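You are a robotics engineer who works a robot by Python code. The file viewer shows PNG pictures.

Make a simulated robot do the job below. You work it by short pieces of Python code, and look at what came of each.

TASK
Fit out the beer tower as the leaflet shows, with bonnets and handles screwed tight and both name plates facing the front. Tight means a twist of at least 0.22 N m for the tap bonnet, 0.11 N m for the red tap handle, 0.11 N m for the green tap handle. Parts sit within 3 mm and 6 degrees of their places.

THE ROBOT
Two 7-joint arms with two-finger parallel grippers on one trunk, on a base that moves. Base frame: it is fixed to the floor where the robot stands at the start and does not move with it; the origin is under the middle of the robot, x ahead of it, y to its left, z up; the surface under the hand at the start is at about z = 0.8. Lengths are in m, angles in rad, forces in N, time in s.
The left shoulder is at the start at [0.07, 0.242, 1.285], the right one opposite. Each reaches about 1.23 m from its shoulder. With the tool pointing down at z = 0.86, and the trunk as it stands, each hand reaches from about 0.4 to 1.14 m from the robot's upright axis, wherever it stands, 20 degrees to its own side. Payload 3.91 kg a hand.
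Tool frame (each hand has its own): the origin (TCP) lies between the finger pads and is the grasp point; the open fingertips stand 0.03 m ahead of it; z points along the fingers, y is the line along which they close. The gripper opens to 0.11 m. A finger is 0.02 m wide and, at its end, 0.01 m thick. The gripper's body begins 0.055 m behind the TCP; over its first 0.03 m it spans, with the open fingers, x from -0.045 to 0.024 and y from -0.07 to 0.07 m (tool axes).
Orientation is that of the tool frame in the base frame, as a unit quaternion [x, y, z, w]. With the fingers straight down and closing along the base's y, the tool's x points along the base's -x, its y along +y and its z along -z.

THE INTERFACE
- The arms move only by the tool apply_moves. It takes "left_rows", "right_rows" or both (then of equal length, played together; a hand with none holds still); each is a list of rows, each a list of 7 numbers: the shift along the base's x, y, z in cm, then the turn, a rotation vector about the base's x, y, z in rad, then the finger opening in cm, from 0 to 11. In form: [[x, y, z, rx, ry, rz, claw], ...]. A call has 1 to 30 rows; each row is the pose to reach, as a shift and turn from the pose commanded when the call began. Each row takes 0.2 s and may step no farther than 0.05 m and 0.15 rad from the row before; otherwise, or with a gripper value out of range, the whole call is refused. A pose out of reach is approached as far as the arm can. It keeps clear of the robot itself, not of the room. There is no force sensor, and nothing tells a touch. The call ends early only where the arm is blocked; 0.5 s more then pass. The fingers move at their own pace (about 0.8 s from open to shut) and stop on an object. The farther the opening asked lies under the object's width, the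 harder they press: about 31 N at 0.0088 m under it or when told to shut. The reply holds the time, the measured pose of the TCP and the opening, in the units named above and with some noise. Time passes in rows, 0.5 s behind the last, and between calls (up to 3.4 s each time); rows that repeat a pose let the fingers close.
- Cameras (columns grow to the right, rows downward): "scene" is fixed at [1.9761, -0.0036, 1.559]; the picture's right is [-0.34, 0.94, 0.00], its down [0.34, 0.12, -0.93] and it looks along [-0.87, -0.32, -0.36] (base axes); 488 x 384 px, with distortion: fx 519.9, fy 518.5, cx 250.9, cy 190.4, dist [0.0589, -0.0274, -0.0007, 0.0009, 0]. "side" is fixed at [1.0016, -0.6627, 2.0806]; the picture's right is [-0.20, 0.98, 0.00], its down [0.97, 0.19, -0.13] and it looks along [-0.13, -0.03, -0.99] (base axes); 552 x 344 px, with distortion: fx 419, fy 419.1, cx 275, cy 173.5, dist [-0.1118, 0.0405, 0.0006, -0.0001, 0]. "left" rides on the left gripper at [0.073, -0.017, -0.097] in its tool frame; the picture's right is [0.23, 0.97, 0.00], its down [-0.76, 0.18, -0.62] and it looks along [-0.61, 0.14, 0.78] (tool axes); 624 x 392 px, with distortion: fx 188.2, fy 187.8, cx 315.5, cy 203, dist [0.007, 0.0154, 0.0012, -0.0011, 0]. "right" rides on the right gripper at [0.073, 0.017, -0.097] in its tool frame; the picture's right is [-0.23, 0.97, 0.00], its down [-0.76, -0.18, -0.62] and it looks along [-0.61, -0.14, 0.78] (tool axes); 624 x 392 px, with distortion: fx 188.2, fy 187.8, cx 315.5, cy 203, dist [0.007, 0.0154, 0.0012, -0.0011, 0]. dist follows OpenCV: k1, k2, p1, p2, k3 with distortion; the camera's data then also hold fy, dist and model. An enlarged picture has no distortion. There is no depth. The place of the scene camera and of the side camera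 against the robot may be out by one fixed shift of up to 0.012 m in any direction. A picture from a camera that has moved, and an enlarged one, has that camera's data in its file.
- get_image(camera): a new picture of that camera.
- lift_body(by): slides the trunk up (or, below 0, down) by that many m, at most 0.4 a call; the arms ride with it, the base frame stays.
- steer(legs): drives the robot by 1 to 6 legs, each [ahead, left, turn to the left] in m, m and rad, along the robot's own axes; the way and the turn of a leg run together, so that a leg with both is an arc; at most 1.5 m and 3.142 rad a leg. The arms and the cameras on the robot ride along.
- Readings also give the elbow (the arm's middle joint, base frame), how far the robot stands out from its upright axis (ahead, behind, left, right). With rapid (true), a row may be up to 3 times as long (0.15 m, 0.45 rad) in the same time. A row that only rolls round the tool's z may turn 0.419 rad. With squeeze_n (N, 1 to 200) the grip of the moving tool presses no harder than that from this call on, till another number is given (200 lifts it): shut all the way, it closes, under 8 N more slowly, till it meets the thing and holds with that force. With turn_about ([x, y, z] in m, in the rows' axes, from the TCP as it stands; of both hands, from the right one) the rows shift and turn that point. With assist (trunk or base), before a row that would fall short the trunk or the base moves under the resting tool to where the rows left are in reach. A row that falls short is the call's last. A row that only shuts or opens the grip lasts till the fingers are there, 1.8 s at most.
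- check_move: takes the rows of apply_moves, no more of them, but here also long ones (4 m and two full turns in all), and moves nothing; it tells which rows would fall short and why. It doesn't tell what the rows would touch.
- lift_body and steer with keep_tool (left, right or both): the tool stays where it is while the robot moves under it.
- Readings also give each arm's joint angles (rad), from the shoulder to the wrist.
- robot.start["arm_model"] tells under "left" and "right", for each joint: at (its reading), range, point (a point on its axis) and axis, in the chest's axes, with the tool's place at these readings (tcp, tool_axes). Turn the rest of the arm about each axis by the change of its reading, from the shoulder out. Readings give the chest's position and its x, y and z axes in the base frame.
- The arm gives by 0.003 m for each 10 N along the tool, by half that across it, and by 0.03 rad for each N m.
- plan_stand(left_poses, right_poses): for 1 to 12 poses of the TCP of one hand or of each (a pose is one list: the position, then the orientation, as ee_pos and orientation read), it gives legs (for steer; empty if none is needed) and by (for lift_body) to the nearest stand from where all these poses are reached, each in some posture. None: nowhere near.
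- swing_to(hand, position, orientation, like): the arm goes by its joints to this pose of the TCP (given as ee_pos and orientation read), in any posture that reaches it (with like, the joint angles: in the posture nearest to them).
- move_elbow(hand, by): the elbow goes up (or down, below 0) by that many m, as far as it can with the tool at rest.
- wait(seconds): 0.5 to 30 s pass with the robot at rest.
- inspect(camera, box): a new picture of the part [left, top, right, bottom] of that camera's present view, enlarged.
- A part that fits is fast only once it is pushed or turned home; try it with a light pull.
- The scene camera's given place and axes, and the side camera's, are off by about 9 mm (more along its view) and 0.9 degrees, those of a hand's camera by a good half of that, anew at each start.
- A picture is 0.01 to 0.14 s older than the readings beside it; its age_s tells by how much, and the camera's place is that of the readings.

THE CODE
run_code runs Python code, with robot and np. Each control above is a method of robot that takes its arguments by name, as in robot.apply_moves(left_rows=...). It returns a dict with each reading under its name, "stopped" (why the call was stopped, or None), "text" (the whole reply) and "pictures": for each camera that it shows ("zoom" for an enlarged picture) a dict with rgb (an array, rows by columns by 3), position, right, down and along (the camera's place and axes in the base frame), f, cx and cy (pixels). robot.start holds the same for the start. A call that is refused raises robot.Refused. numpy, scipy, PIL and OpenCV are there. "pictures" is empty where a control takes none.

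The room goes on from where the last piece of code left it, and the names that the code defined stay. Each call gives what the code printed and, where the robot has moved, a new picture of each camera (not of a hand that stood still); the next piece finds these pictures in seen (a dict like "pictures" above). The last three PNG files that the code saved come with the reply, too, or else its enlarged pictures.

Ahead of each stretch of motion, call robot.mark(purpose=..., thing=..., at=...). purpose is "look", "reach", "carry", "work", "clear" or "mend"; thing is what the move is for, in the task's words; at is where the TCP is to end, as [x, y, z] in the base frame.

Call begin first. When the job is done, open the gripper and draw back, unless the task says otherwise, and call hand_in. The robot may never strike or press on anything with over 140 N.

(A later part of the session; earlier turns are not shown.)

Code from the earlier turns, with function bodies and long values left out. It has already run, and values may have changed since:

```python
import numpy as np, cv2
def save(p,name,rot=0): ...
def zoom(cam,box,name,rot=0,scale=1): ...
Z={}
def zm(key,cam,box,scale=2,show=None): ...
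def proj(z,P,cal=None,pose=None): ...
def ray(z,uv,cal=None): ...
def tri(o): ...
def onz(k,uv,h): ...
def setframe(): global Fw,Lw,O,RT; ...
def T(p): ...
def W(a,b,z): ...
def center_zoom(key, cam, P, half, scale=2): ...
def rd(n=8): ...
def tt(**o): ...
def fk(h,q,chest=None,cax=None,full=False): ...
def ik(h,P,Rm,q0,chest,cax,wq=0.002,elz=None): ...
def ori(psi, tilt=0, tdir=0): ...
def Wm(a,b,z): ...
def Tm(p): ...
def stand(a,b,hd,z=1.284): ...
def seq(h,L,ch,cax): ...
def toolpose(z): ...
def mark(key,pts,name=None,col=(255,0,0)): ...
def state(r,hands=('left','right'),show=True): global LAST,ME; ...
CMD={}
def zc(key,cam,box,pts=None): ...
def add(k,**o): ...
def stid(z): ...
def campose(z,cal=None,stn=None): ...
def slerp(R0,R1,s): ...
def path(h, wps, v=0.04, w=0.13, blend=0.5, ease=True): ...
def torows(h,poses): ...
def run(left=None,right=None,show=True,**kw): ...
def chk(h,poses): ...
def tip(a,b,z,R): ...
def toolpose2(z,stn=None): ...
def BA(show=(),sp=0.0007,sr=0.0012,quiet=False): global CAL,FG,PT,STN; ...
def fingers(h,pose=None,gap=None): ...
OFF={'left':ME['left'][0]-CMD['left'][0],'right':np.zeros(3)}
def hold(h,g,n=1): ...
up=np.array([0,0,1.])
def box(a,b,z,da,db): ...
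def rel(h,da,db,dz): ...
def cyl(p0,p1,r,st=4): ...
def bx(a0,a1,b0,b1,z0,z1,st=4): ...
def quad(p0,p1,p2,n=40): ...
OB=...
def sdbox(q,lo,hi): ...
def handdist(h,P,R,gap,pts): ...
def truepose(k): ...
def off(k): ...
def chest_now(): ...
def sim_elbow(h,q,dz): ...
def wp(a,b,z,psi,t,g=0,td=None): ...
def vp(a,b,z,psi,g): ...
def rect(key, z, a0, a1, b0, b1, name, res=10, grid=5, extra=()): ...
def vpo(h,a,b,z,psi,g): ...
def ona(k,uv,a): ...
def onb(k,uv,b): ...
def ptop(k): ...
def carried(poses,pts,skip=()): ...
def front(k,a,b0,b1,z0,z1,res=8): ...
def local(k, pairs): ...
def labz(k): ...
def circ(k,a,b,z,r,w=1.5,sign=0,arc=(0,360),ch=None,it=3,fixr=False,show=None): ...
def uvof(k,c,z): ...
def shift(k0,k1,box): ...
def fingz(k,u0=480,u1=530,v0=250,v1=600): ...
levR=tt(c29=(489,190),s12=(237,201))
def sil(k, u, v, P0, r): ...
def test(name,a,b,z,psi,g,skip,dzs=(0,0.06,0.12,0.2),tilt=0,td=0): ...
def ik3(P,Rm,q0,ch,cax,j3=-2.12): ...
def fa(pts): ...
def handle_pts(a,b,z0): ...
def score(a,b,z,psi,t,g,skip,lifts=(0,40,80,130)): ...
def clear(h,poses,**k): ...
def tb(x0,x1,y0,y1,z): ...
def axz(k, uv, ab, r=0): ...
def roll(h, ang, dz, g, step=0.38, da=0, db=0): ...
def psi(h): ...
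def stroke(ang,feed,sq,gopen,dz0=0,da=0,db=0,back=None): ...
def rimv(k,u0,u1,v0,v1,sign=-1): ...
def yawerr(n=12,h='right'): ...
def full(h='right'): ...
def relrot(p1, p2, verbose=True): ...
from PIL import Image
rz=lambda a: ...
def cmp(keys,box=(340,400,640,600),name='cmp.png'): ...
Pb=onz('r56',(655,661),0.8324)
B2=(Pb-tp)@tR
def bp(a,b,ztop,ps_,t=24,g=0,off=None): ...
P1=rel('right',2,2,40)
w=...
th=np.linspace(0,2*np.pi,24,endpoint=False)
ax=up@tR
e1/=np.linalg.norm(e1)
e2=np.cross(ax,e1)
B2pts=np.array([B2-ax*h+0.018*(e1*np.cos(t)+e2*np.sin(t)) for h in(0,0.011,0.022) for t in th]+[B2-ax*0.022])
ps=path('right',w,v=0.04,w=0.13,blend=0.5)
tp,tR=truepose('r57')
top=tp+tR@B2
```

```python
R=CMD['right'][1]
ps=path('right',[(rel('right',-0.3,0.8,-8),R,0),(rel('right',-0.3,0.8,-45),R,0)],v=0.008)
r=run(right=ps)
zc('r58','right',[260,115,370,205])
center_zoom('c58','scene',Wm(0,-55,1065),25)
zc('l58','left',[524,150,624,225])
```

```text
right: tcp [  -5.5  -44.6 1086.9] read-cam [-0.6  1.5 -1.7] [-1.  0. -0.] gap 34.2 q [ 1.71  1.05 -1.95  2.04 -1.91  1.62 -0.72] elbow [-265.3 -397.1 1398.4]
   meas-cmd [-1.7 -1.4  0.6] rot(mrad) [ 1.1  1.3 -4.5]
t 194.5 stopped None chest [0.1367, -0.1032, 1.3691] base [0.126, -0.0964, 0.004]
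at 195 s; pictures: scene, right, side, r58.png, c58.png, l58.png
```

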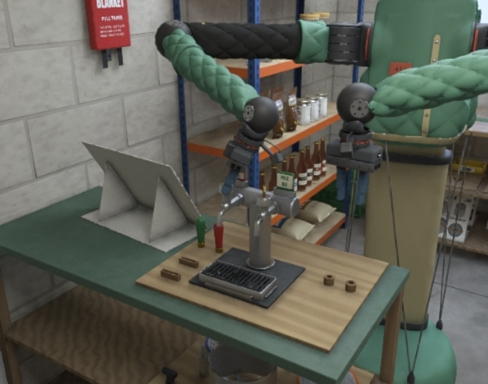

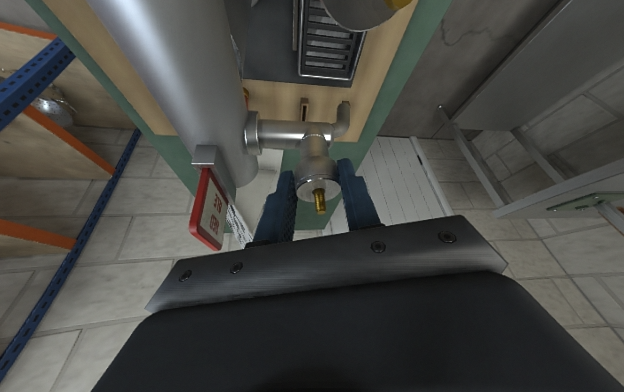

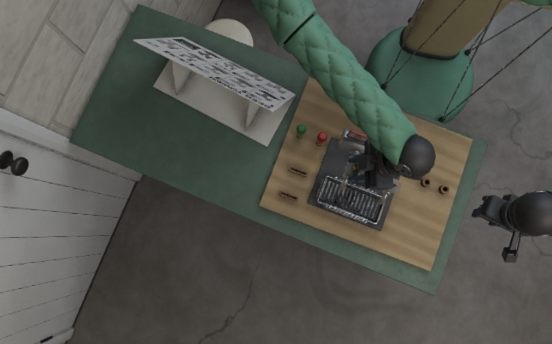

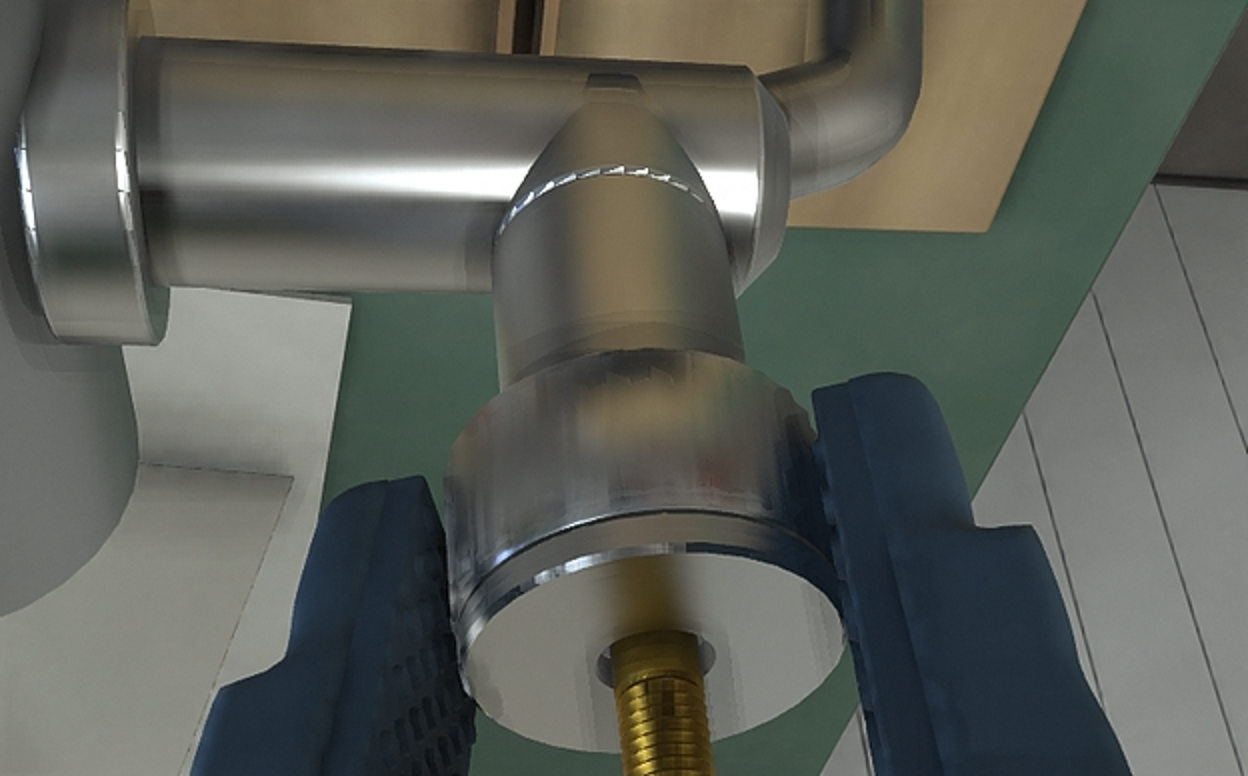

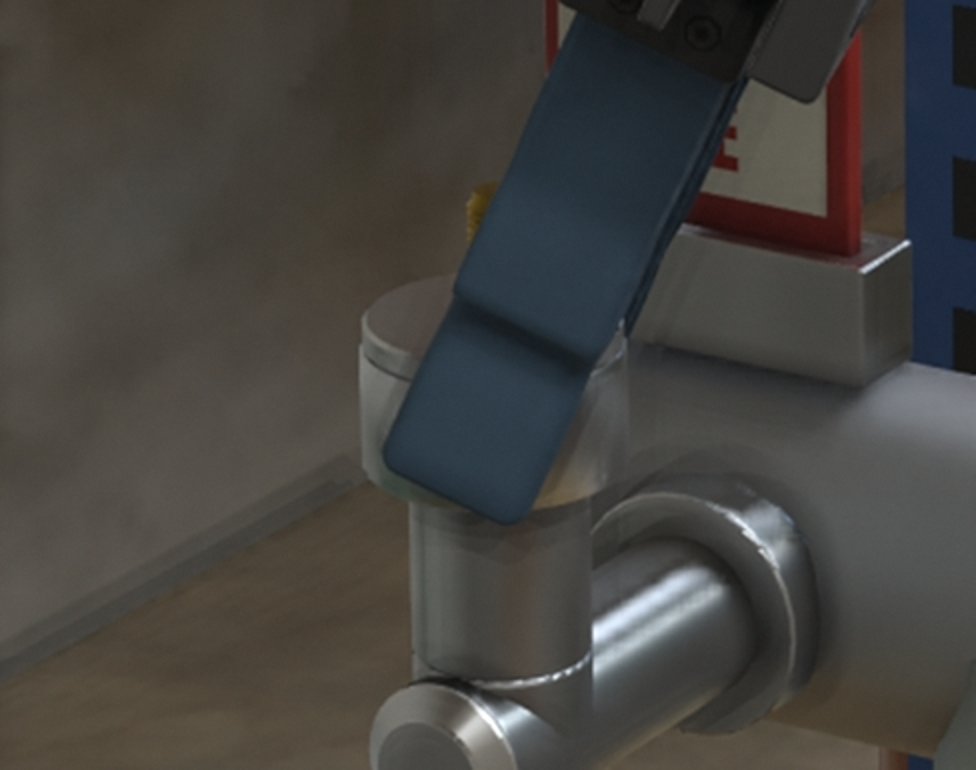

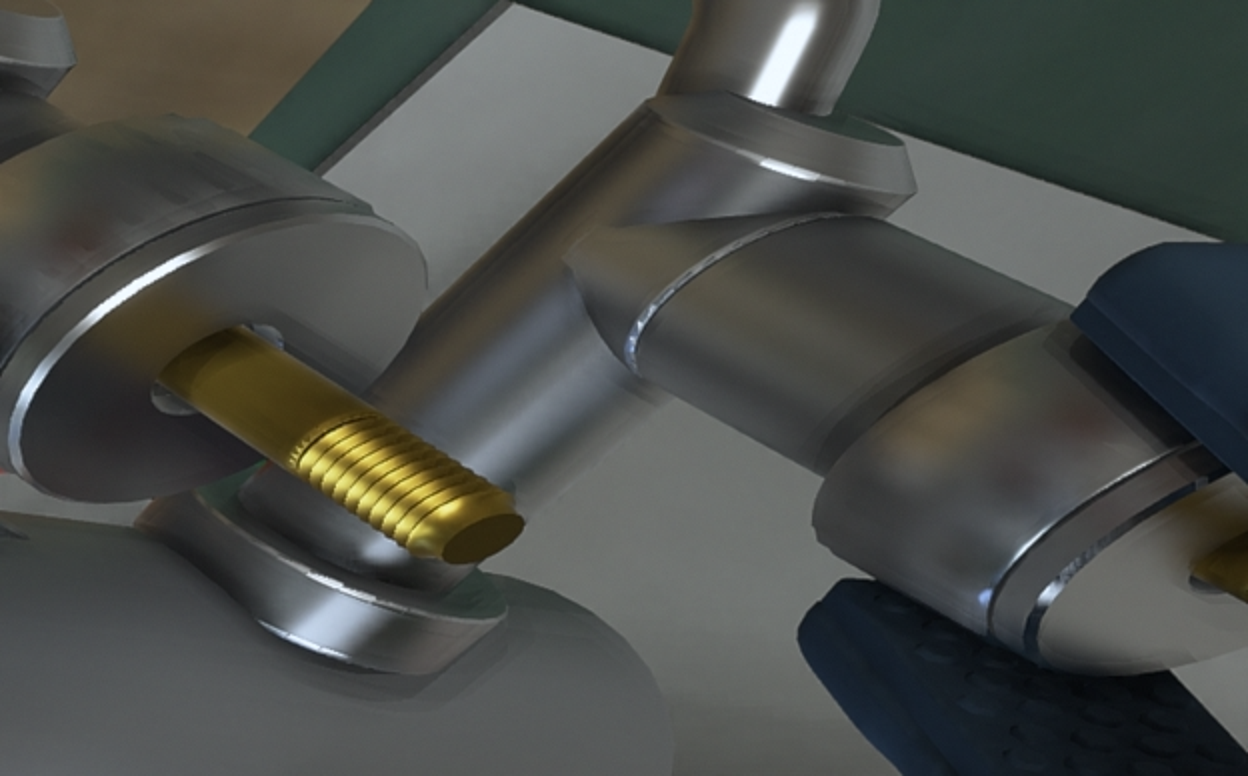

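```python
R=CMD['right'][1]
ps=path('right',[(rel('right',-0.4,0.6,-5),R,0)],v=0.003)
r=run(right=ps)
center_zoom('c59','scene',Wm(0,-55,1065),25)
robot.mark(purpose='clear',thing='tap bonnet',at=list(map(float,CMD['right'][0])))
r=run(right=hold('right',0.048,1),show=False)
zc('r60','right',[260,115,370,205])
center_zoom('c60','scene',Wm(0,-55,1065),25)
```

```text
right: tcp [  -5.4  -43.  1083.1] read-cam [ 0.8  1.3 -1.3] [-2.  2. -3.] gap 34.4 q [ 1.71  1.04 -1.95  2.04 -1.92  1.62 -0.72] elbow [-269.8 -397.  1395.4]
   meas-cmd [-1.1 -0.4  1.8] rot(mrad) [-2.1 -0.4 -7.1]
t 195.5 stopped None chest [0.1367, -0.1034, 1.3691] base [0.126, -0.0964, 0.004]
at 197 s; pictures: scene, right, side, c59.png, r60.png, c60.png
```

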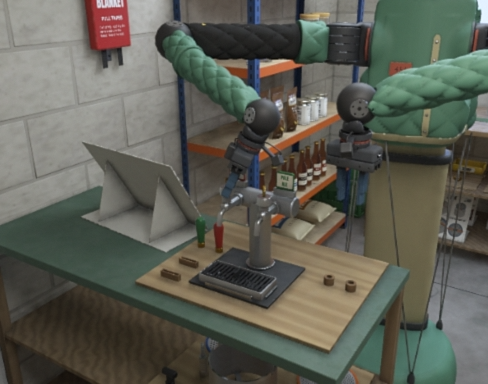

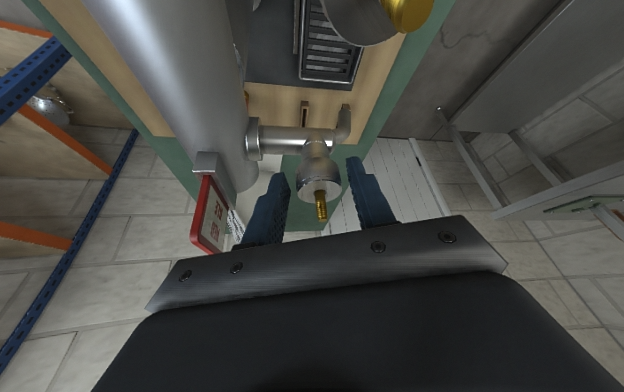

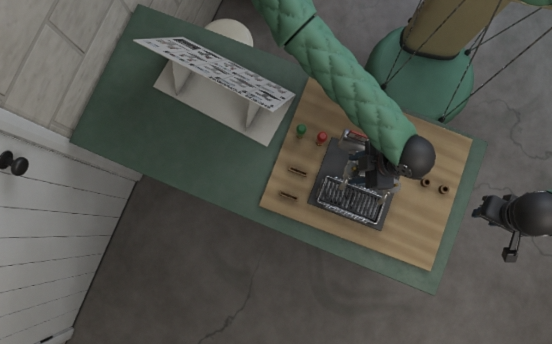

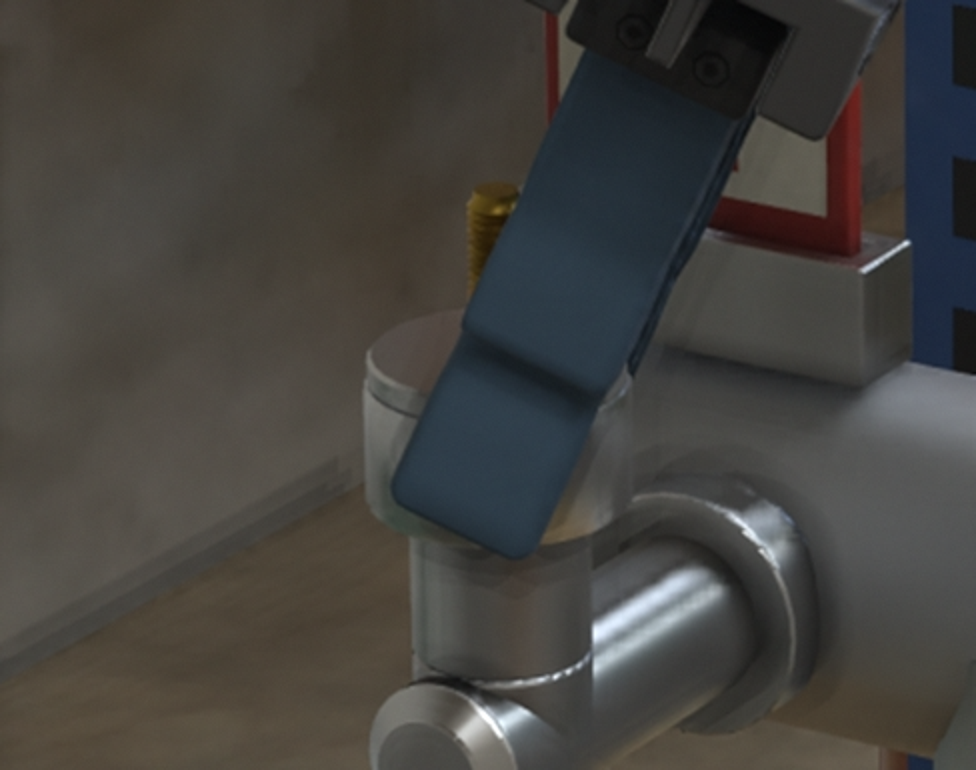

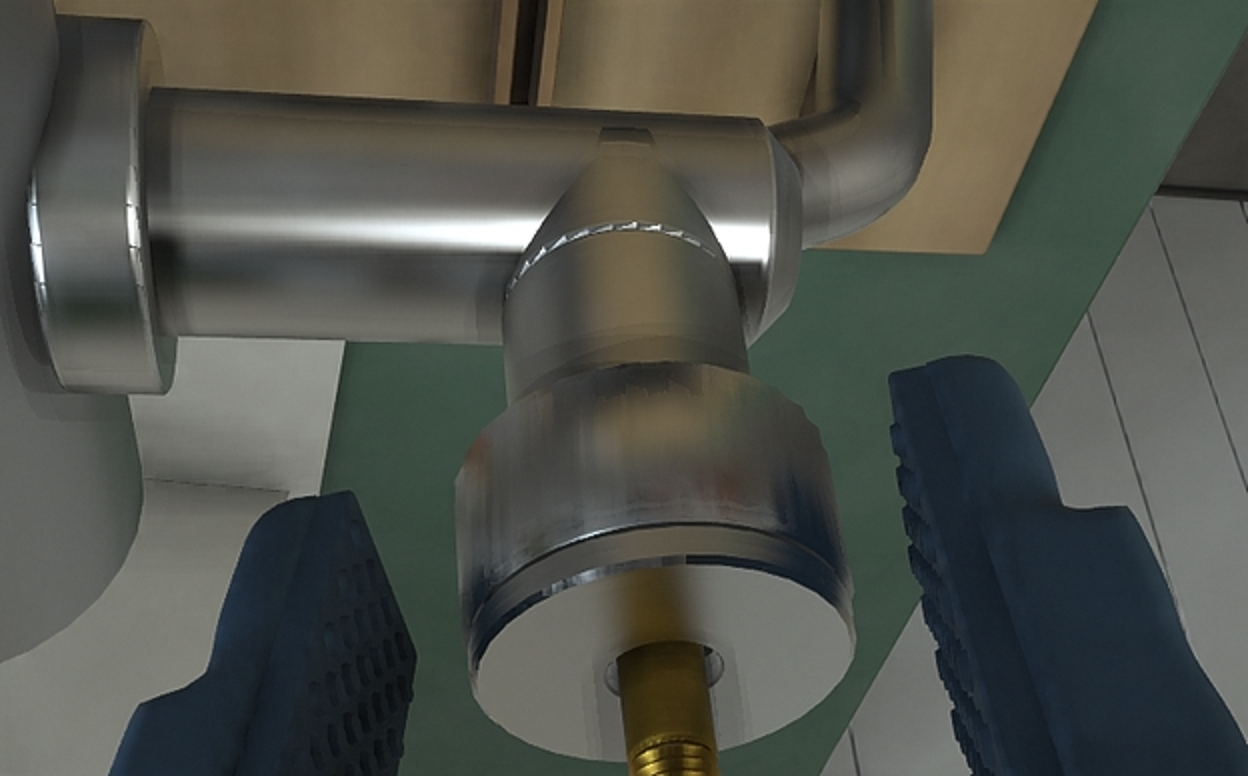

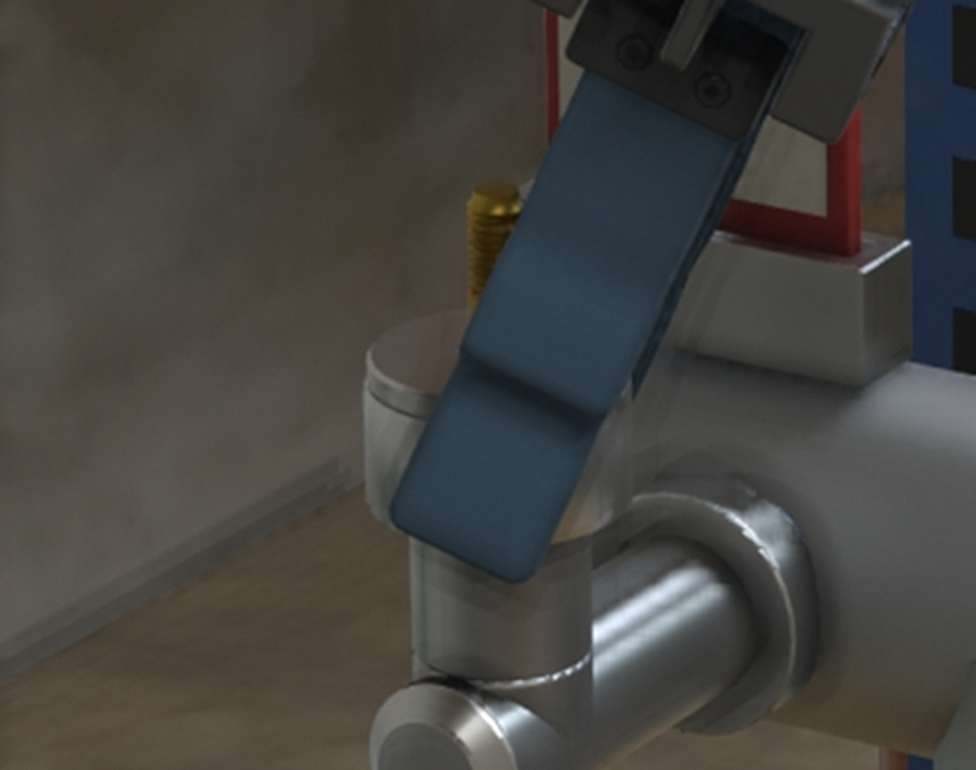

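```python
axc=Tm(CMD['right'][0]+CMD['right'][1]@B2); print('cmd axis',axc)
A0,B0=axc[0],axc[1]
zt=1052.0
ps=[wp(A0,B0,zt+1.5*(1-s),110+ds,24*(1-s),0.048) for s,ds in((0.17,2),(0.46,6),(0.75,10),(1.0,15.5))]
sv=CMD['right']; CMD['right']=(ps[-1][0],ps[-1][1])
ps+=roll('right',-np.radians(215-125.5),0,0.046,step=0.39); CMD['right']=sv
clear('right',ps,thr=30,skip=('tapR','levR'))
robot.mark(purpose='reach',thing='tap bonnet',at=list(map(float,ps[-1][0])))
r=run(right=ps)
zc('r61','right',[260,115,370,205])
center_zoom('c61','scene',Wm(0,-55,1065),25)
```

```text
cmd axis [  -0.1  -53.6 1068.9]
right 10 {'bar': (27.5, 'finger', 0), 'predT': (25.3, 'body', 0)}
   q min [ 1.66  1.07 -1.93  1.96 -1.88  1.36 -2.78] max [ 1.7   1.16 -1.86  2.02 -1.61  1.56 -0.79] end elbow [-306. -437. 1381.]
right: tcp [  -2.1  -54.7 1083. ] read-cam [-0.6 -1.8 -0.4] [-2. -1. -2.] gap 45.6 q [ 1.68  1.16 -1.88  1.97 -1.61  1.36 -2.78] elbow [-316.5 -436.1 1386.9]
   meas-cmd [-2.  -1.1  1. ] rot(mrad) [4.8 4.4 1.5]
t 199.0 stopped None chest [0.1366, -0.1028, 1.3695] base [0.126, -0.0964, 0.004]
at 199 s; pictures: scene, right, side, r61.png, c61.png
```

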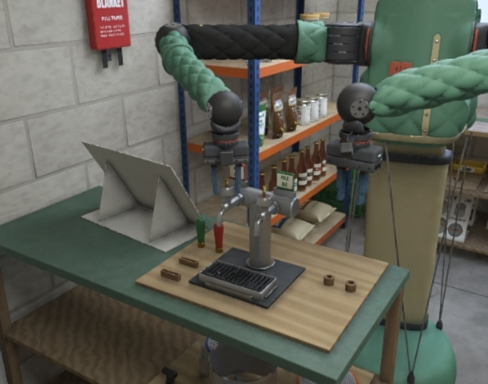

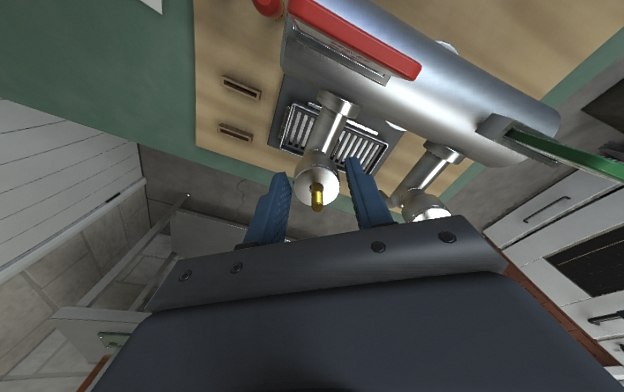

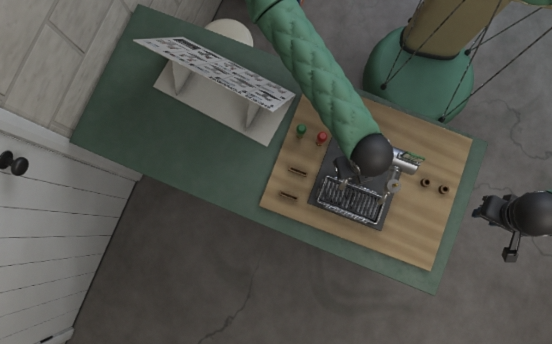

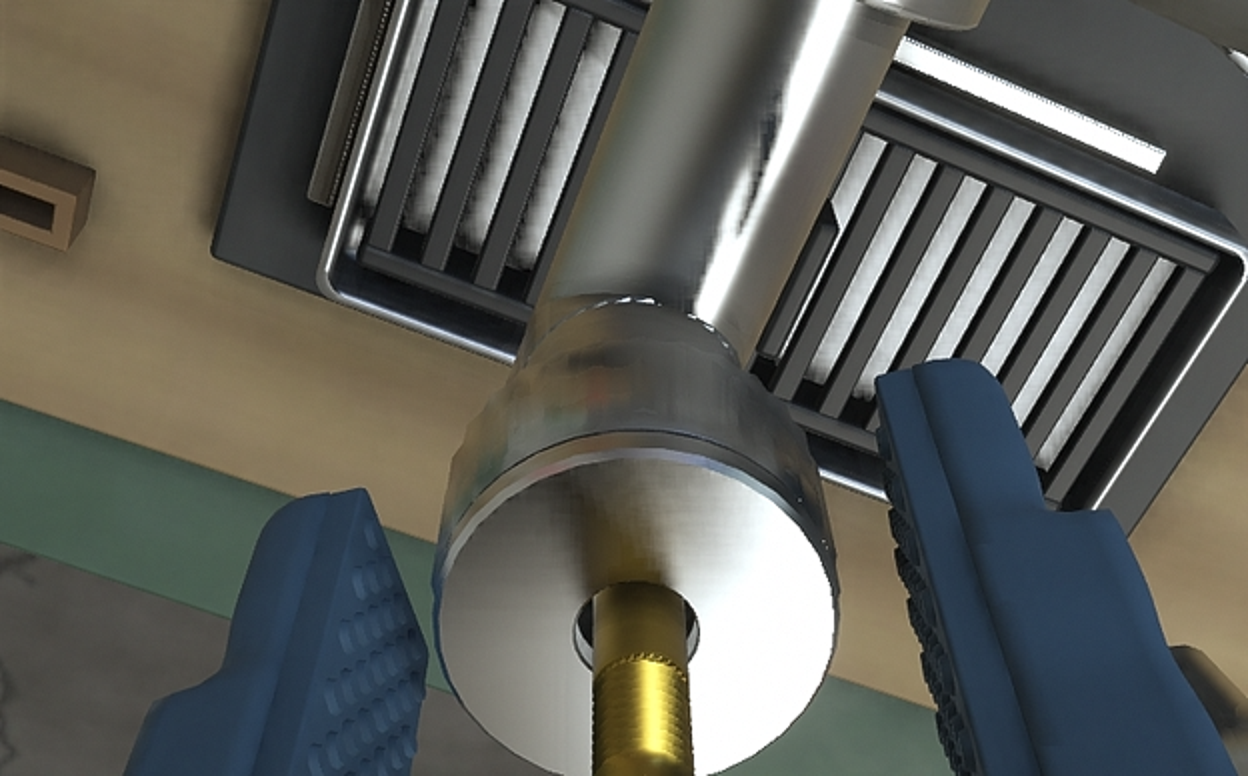

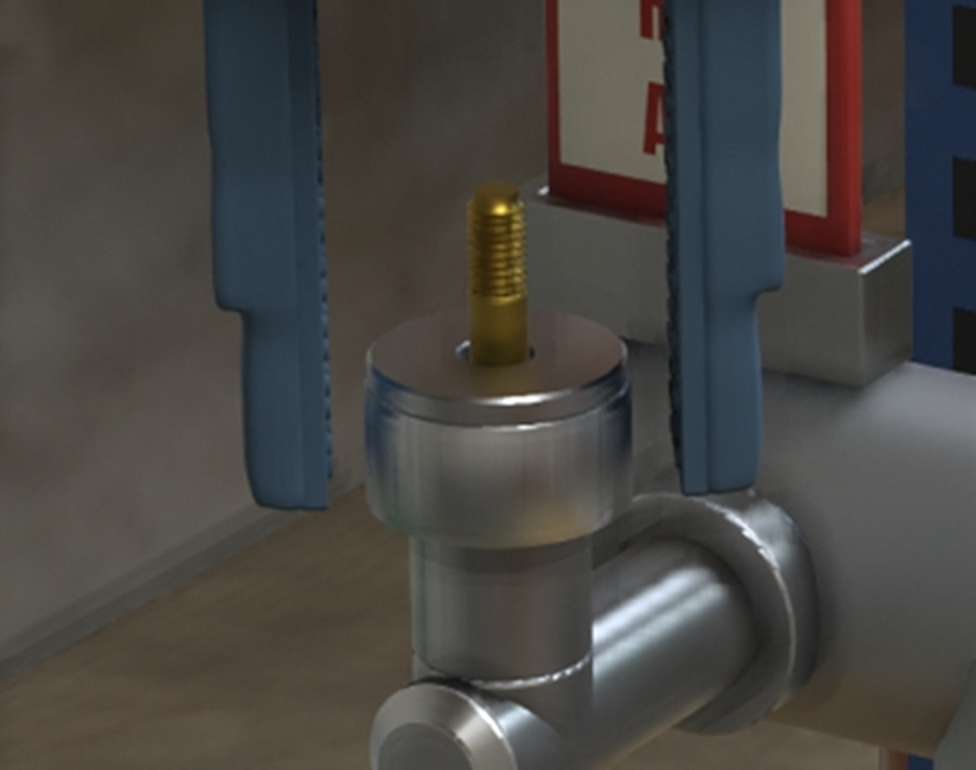

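```python
print(rimv('c61',505,525,520,580),rimv('c61',505,525,385,420))
robot.mark(purpose='work',thing='tap bonnet',at=list(map(float,rel('right',0.7,-0.3,-2.4))))
P=rel('right',0.7,-0.3,0); R=CMD['right'][1]
r=run(right=[(P,R,0)],squeeze_n=20,show=False)
ps=roll('right',5.65,-1.4,0,step=0.38)
ps=[(P-up*0.001*min(1,(i+1)/2),R,g) for i,(P,R,g) in enumerate(ps)]
r=run(right=ps,squeeze_n=20)
center_zoom('c62','scene',Wm(0,-55,1065),25)
print(rimv('c62',505,525,520,580),rimv('c62',505,525,385,430))
```

```text
547.5 404.4
right: tcp [  -0.1  -54.9 1082.5] read-cam [-1.   0.2  0.7] [-1.  1.  0.] gap 35.1 q [ 1.65  1.17 -1.84  1.97 -1.63  1.37  2.88] elbow [-318.9 -437.2 1381. ]
   meas-cmd [-0.7 -1.   2.9] rot(mrad) [ 0.2 -3.9 -1.7]
t 203.6 stopped None chest [0.1372, -0.1016, 1.3684] base [0.126, -0.0964, 0.004]
557.1 413.4
at 204 s; pictures: scene, right, side, c62.png
```

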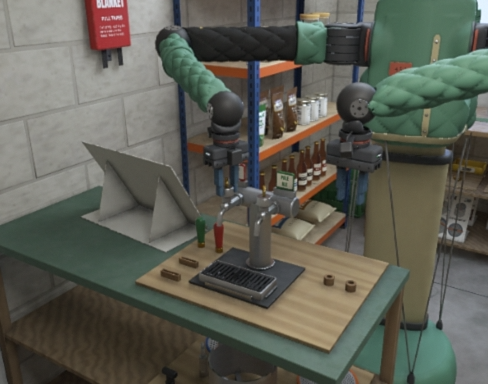

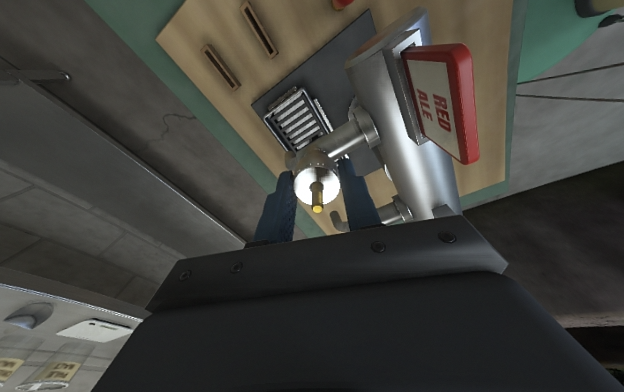

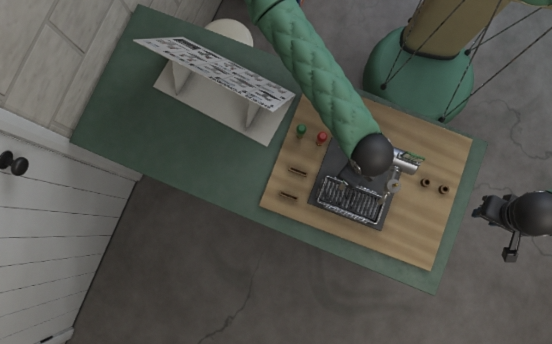

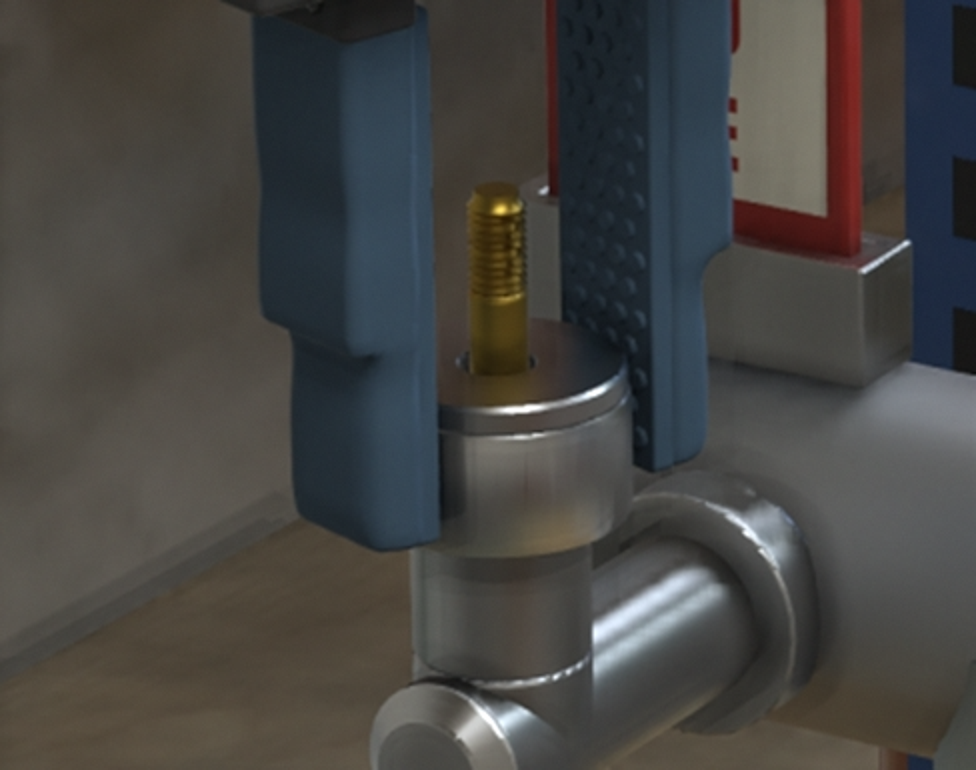

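```python
robot.mark(purpose='work',thing='tap bonnet',at=list(map(float,rel('right',0,0,-2.6))))
r=stroke(5.65,1.8,20,0.044,dz0=0.6)
center_zoom('c63','scene',Wm(0,-55,1065),25)
v=rimv('c63',505,525,530,590); print(v,rimv('c63',505,525,395,440))
if v>564:
    r=stroke(5.65,1.7,20,0.044,dz0=0.4)
    center_zoom('c64','scene',Wm(0,-55,1065),25)
    print(rimv('c64',505,525,540,600),rimv('c64',505,525,405,450))
```

```text
right: tcp [  -1.7  -54.4 1081.4] read-cam [-0.6 -0.8 -0.3] [-0.  3. -2.] gap 34.6 q [ 1.67  1.16 -1.87  1.96 -1.62  1.36 -2.77] elbow [-313.5 -437.8 1381.5]
   meas-cmd [-2.3 -0.5  1.2] rot(mrad) [ 0.4 -0.5 -2.8]
t 208.6 stopped None chest [0.1377, -0.1033, 1.3695] base [0.126, -0.0964, 0.004]
right: tcp [  -0.6  -55.5 1079.9] read-cam [-0.5 -0.4 -0.5] [-1. -0. -3.] gap 34.2 q [ 1.63  1.17 -1.83  1.97 -1.64  1.37  2.89] elbow [-316.8 -437.9 1378.7]
   meas-cmd [-1.2 -1.6  1.5] rot(mrad) [-1.8 -2.1 -6.9]
t 212.3 stopped None chest [0.1369, -0.1035, 1.3725] base [0.126, -0.0964, 0.004]
566.6 423.1
right: tcp [  -1.7  -54.2 1080.8] read-cam [-1.2 -0.3  1.1] [-1.  1.  2.] gap 34.5 q [ 1.69  1.16 -1.89  1.97 -1.62  1.35 -2.77] elbow [-315.8 -436.3 1386.6]
   meas-cmd [-2.3 -0.3  2. ] rot(mrad) [ 0.4 -3.8  0.9]
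t 217.4 stopped None chest [0.1384, -0.1026, 1.3685] base [0.126, -0.0964, 0.004]
right: tcp [   0.1  -55.2 1079.3] read-cam [-1.6  0.3 -0.9] [-1.  2. -1.] gap 34.2 q [ 1.64  1.17 -1.83  1.97 -1.64  1.37  2.88] elbow [-317.5 -436.4 1378.4]
   meas-cmd [-0.5 -1.3  2.2] rot(mrad) [-3.1 -2.9  1.1]
t 221.0 stopped None chest [0.137, -0.1024, 1.3692] base [0.126, -0.0964, 0.004]
575.7 432.7
at 221 s; pictures: scene, right, side, c63.png, c64.png
```

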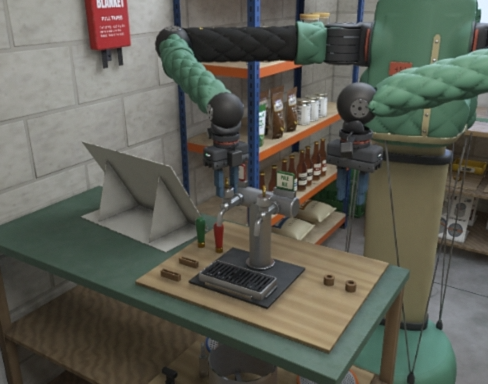

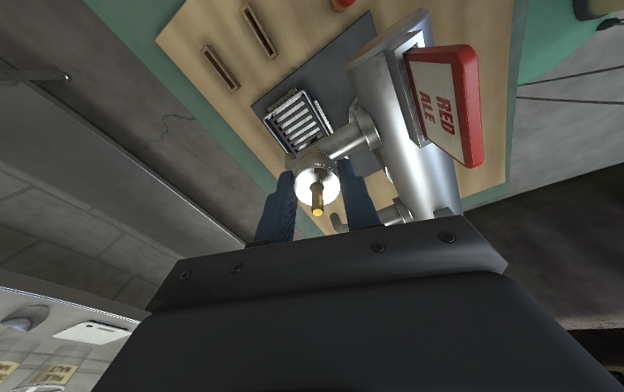

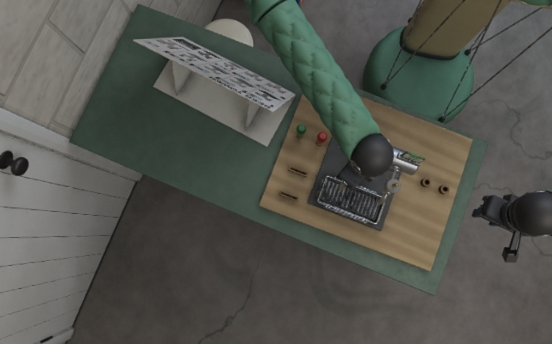

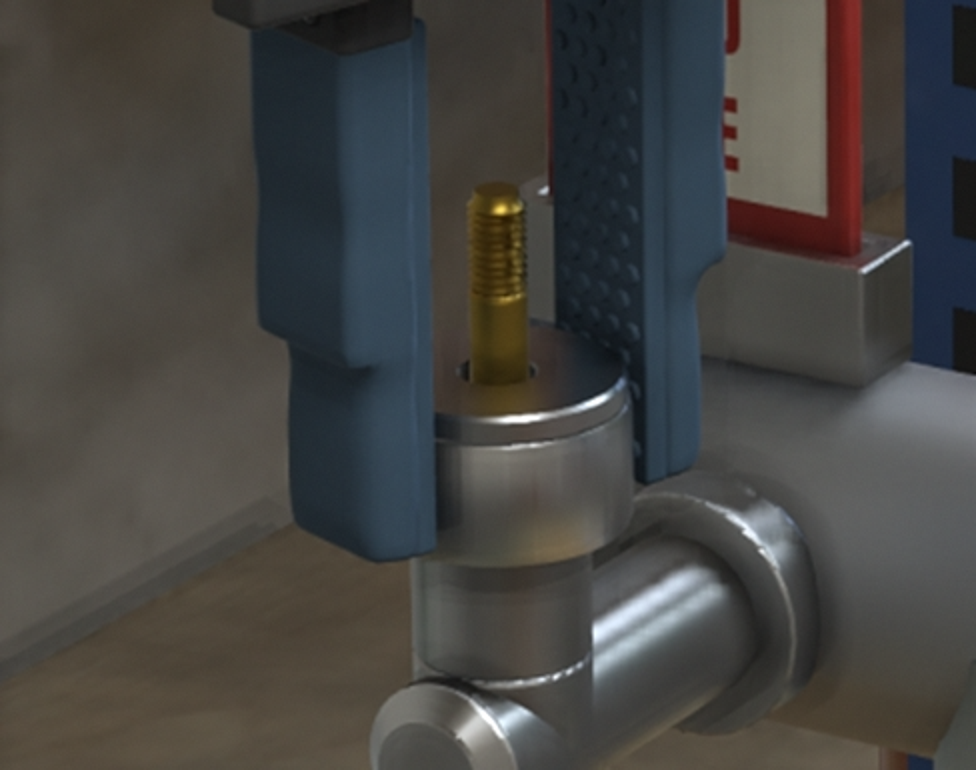

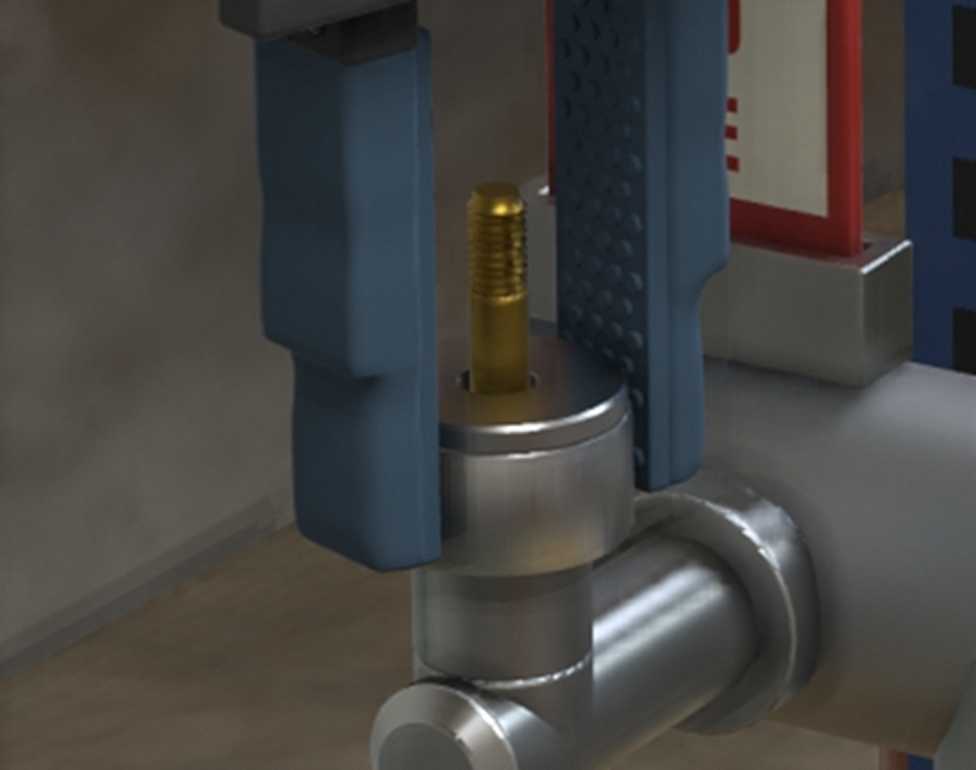

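```python
ch,cax=chest_now()
res=[]
for ps_ in range(-130,231,10):
    for t in (-30,-24,-18,-12,-6,0,6,12,18,24,30):
        s=score(-95.6,-148.4,878,ps_,t,0.042,('hred',),lifts=(0,30,60))
        if abs(s[2])<=3.0: res.append((min(s[0][0],s[1]),ps_,t,s))
res.sort(key=lambda x:-x[0])
for x in res[:24]: print(x)
print()
res=[]
for ps_ in range(-130,231,10):
    for t in (-18,-12,-6,0,6,12,18):
        s=score(-96.6,-213.6,878,ps_,t,0.042,('hred','hgrn'),lifts=(0,20))
        if abs(s[2])<=3.0: res.append((min(s[0][0],s[1]),ps_,t,s))
res.sort(key=lambda x:-x[0])
for x in res[:14]: print(x)
print([x for x in res if x[2]==0][:8])
```

```text
(20.2, -110, 18, ((20.2, 'bar/block'), 39, np.float64(2.7)))
(19.5, -120, 24, ((19.5, 'hgrn/finger'), 39, np.float64(2.8)))
(18.6, -120, 18, ((18.6, 'bar/block'), 49, np.float64(2.9)))
(15.5, -120, 30, ((15.5, 'hgrn/finger'), 32, np.float64(2.7)))
(15.5, 60, -30, ((15.5, 'hgrn/finger'), 32, np.float64(-0.4)))
(15, 70, -30, ((15.3, 'leaflet/ball'), 15, np.float64(-0.7)))
(14.5, -110, 24, ((14.5, 'leaflet/cam'), 26, np.float64(2.5)))
(14.2, 50, -24, ((14.2, 'hgrn/finger'), 53, np.float64(-0.0)))
(13.6, 60, -24, ((13.6, 'bar/cam'), 39, np.float64(-0.3)))
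(13.2, 10, -30, ((13.2, 'hgrn/finger'), 68, np.float64(1.2)))
(13.2, 190, 30, ((13.2, 'hgrn/finger'), 68, np.float64(-1.9)))
(12.7, -100, 12, ((12.7, 'bar/block'), 46, np.float64(2.5)))
(12.6, 220, 18, ((12.6, 'hgrn/finger'), 57, np.float64(-2.9)))
(11.7, 40, -18, ((11.7, 'bar/cam'), 57, np.float64(0.3)))
(11.4, -120, 12, ((11.4, 'bar/block'), 45, np.float64(3.0)))
(11.2, -110, 12, ((11.2, 'bar/block'), 46, np.float64(2.7)))
(10.8, 220, 12, ((10.8, 'bar/body'), 41, np.float64(-2.9)))
(10.5, 50, -30, ((10.5, 'hgrn/finger'), 49, np.float64(-0.1)))
(10.1, 30, -18, ((10.1, 'hgrn/finger'), 53, np.float64(0.5)))
(10.1, 40, -24, ((10.1, 'hgrn/finger'), 67, np.float64(0.3)))
(10.1, 210, 18, ((10.1, 'hgrn/finger'), 53, np.float64(-2.6)))
(10.1, 220, 24, ((10.1, 'hgrn/finger'), 67, np.float64(-2.8)))
(10.0, 20, -24, ((10.0, 'hgrn/finger'), 61, np.float64(0.9)))
(10.0, 200, 24, ((10.0, 'hgrn/finger'), 61, np.float64(-2.3)))

(31.0, -120, -6, ((31.0, 'leaflet/cam'), 42, np.float64(3.0)))
(29.6, -120, 0, ((29.6, 'leaflet/body'), 31, np.float64(2.9)))
(29.5, 40, 12, ((29.5, 'bar/body'), 36, np.float64(0.1)))
(29.5, 220, -12, ((29.5, 'bar/body'), 36, np.float64(-3.0)))
(29, 50, 12, ((29.2, 'predT/ball'), 29, np.float64(-0.0)))
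(28, 20, 18, ((28.7, 'bar/body'), 28, np.float64(0.4)))
(28, 200, -18, ((28.7, 'bar/body'), 28, np.float64(-2.7)))
(27.3, 50, 6, ((27.3, 'leaflet/block'), 39, np.float64(-0.0)))
(26.9, 30, 12, ((26.9, 'leaflet/body'), 34, np.float64(0.3)))
(26.9, 210, -12, ((26.9, 'leaflet/body'), 34, np.float64(-2.9)))
(24.7, 30, 18, ((24.7, 'bar/body'), 35, np.float64(0.3)))
(24.7, 210, -18, ((24.7, 'bar/body'), 35, np.float64(-2.9)))
(24, -120, -12, ((24.1, 'predT/ball'), 24, np.float64(3.0)))
(23.8, 40, 6, ((23.8, 'leaflet/body'), 36, np.float64(0.1)))
[(29.6, -120, 0, ((29.6, 'leaflet/body'), 31, np.float64(2.9))), (19.8, -110, 0, ((19.8, 'leaflet/cam'), 31, np.float64(2.7))), (19.6, 50, 0, ((19.6, 'leaflet/block'), 31, np.float64(-0.1))), (18.6, 60, 0, ((18.6, 'leaflet/block'), 31, np.float64(-0.2))), (15.1, 70, 0, ((15.1, 'bar/cam'), 31, np.float64(-0.4))), (11.4, 40, 0, ((11.4, 'leaflet/body'), 31, np.float64(0.1))), (11.4, 220, 0, ((11.4, 'leaflet/body'), 31, np.float64(-3.0))), (8.4, 80, 0, ((8.4, 'bar/cam'), 31, np.float64(-0.6)))]
at 221 s; pictures: none, as the robot has not moved
```

```python
robot.mark(purpose='work',thing='tap bonnet',at=list(map(float,rel('right',0,0,-0.4))))
run(right=hold('right',0.044,1),show=False)
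ps=roll('right',-2.85,0.4,0.044,step=0.40)
ps=ps+[(ps[-1][0],ps[-1][1],0)]
run(right=ps,squeeze_n=200)
P0,R0=CMD['right']
angs=np.cumsum([0.2,0.36,0.36,0.36,0.34,0.28,0.2,0.14,0.1,0.07,0.05,0.03,0.02,0.01]); print(angs[-1])
r=run(right=[(P0-up*0.0008*min(1,a/2.0),rz(a)@R0,0) for a in angs])
center_zoom('c65','scene',Wm(0,-55,1065),25)
print(rimv('c65',505,525,540,600),rimv('c65',505,525,405,450))
import os; print([f for f in sorted(os.listdir('.')) if 'leaf' in f or f.startswith('lf') or f.startswith('step')]); print(list(Z.keys()))
```

```text
right: tcp [  -1.3  -55.3 1078.8] read-cam [2.6 0.1 1. ] [0. 3. 0.] gap 34.7 q [ 1.65  1.17 -1.85  1.97 -1.63  1.36  0.03] elbow [-317.  -437.3 1381.7]
   meas-cmd [-1.9 -1.4  1.3] rot(mrad) [ 3.1  0.1 -0.5]
t 224.7 stopped None chest [0.1392, -0.1041, 1.3701] base [0.1261, -0.0964, 0.004]
2.5199999999999996
right: tcp [  -1.4  -54.5 1079.2] read-cam [-1.4 -1.4  1.8] [-2.  2.  0.] gap 34.4 q [ 1.63  1.17 -1.83  1.97 -1.63  1.37  2.53] elbow [-315.2 -438.1 1375.6]
   meas-cmd [-2.  -0.6  2.5] rot(mrad) [ 7.3 -1.1 17.1]
t 227.9 stopped None chest [0.1374, -0.1033, 1.3684] base [0.126, -0.0964, 0.004]
579.2 436.0
[]
['s1', 's2', 's3', 'c1', 'c2', 'c3', 'r1', 'r2', 'l1', 'r3', 'l2', 'c4', 's4', 'c5', 'h1', 'h2', 'side0', 'scene0', 'fl', 'fr', 'r4', 'r5', 'l3', 'l4', 's5', 'c6', 'l5', 'l6', 'l7', 'c7', 's6', 'c8', 'l8', 'r6', 'l9', 'r7', 'r8', 'r9', 'c9', 's7', 'r10', 'c10', 'r11', 'c11', 's8', 'r12', 'c12', 'r13', 's9', 'r14', 'c13', 'r15', 'c14', 'r16', 'c15', 'c16', 'c17', 'r17', 'c18', 'r18', 'c19', 'r19', 'c20', 'r20', 'c21', 'c22', 'c23', 'l10', 'r21', 'c24', 'l11', 'l12', 'c25', 'l13', 's10', 'l14', 'l15', 'c26', 'l16', 'c27', 'c28', 'l17', 'c29', 's11', 'l18', 'c30', 'l19', 'c31', 'c32', 'l20', 'c33', 's12', 'c34', 'l21', 'l22',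 'l23', 'c35', 'l24', 'c36', 'l25', 'l26', 'c37', 'r22', 'r23', 'r24', 'c38', 'l27', 'r25', 'c39', 'r26', 'r27', 'c40', 'r28', 'c41', 'r29', 'c42', 'l28', 'c43', 'l29', 'c44', 'c45', 'c46', 'l46', 'r46', 'c47', 'r47', 'c48', 'r48', 'c49', 'c50', 'c51', 'c52', 'c53', 'r54', 'r55', 'c55', 's55', 'r56', 'c56', 'r57', 'c57', 'l57', 'r58', 'c58', 'l58', 'c59', 'r60', 'c60', 'r61', 'c61', 'c62', 'c63', 'c64', 'c65']
at 228 s; pictures: scene, right, side, c65.png
```

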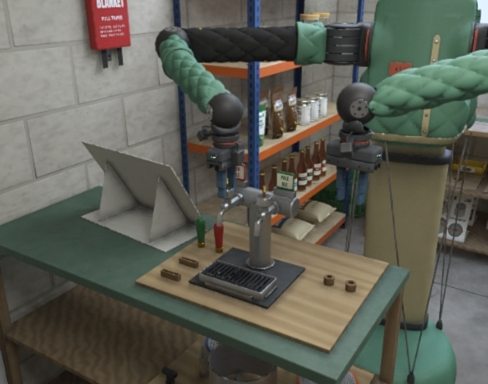

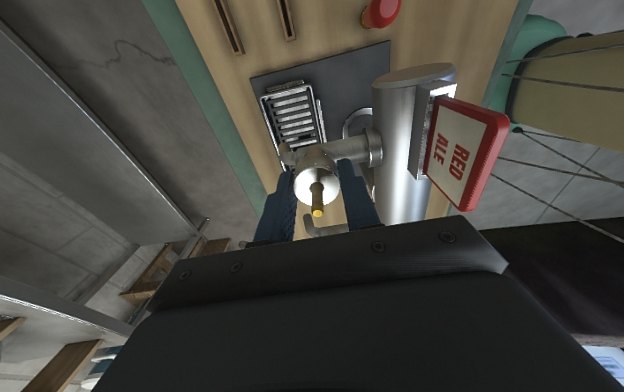

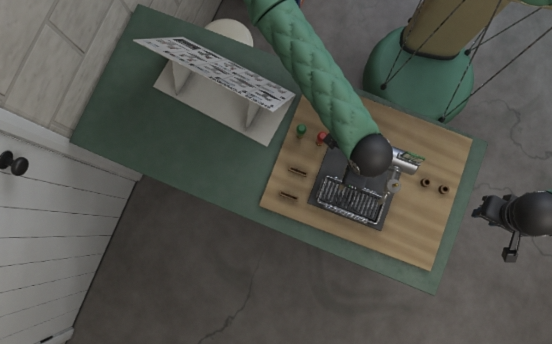

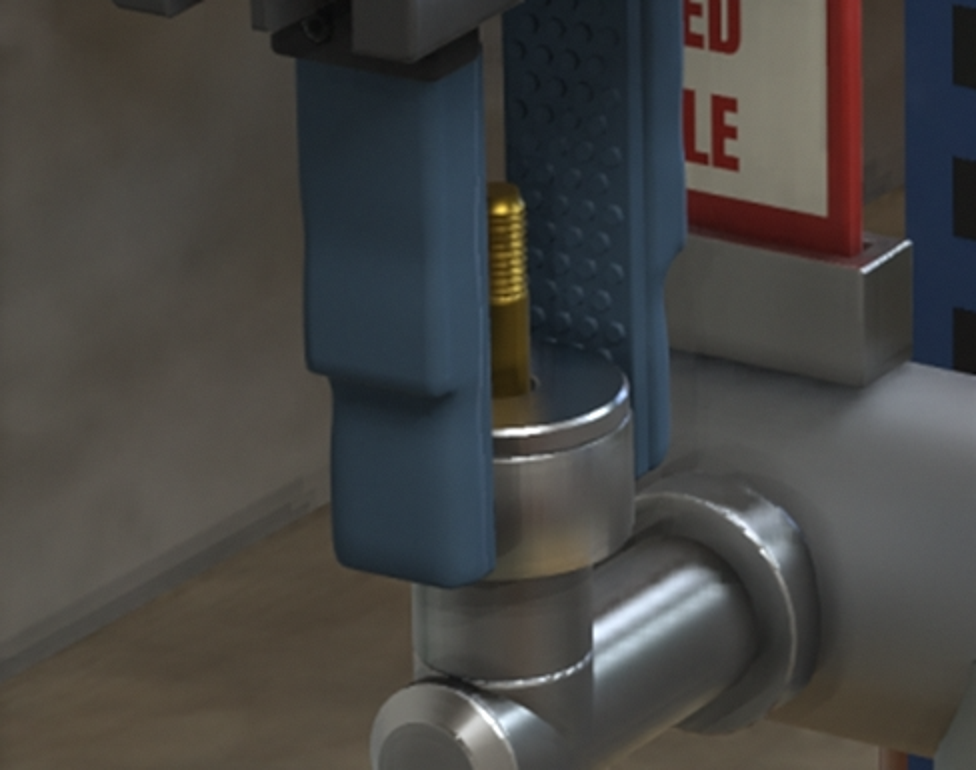

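```python
pc=full()
robot.mark(purpose='clear',thing='tap bonnet',at=list(map(float,rel('right',0,0,0))))
r=run(right=hold('right',0.046,1))
pd=full(); relrot(pc,pd)
print(sorted(f for f in os.listdir('.') if f.endswith('.png') and f[:-4] not in Z))
for k in ('h1','h2'): Image.fromarray(Z[k]['rgb']).resize((Z[k]['rgb'].shape[1]*2,Z[k]['rgb'].shape[0]*2),Image.BICUBIC).save('v_'+k+'.png'); print(k,Z[k].get('cam'))
```

```text
right: tcp [  -2.2  -54.4 1078.5] read-cam [ 0.7 -1.2  0.3] [-1.  2. -0.] gap 46.3 q [ 1.63  1.17 -1.83  1.97 -1.63  1.37  2.55] elbow [-315.2 -438.1 1375.6]
   meas-cmd [-2.8 -0.5  1.8] rot(mrad) [ 7.1 -0.5 -0.6]
t 228.6 stopped None chest [0.137, -0.1031, 1.3684] base [0.126, -0.0964, 0.004]
n 154 rot mrad [ -1.7   9.6 -12.1] shift mm [1.03 0.06 2.77] med res 0.353
['a.png', 'b.png', 'c.png', 'cmp.png']
h1 scene
h2 scene
at 229 s; pictures: scene, right, side, v_h1.png, v_h2.png
```

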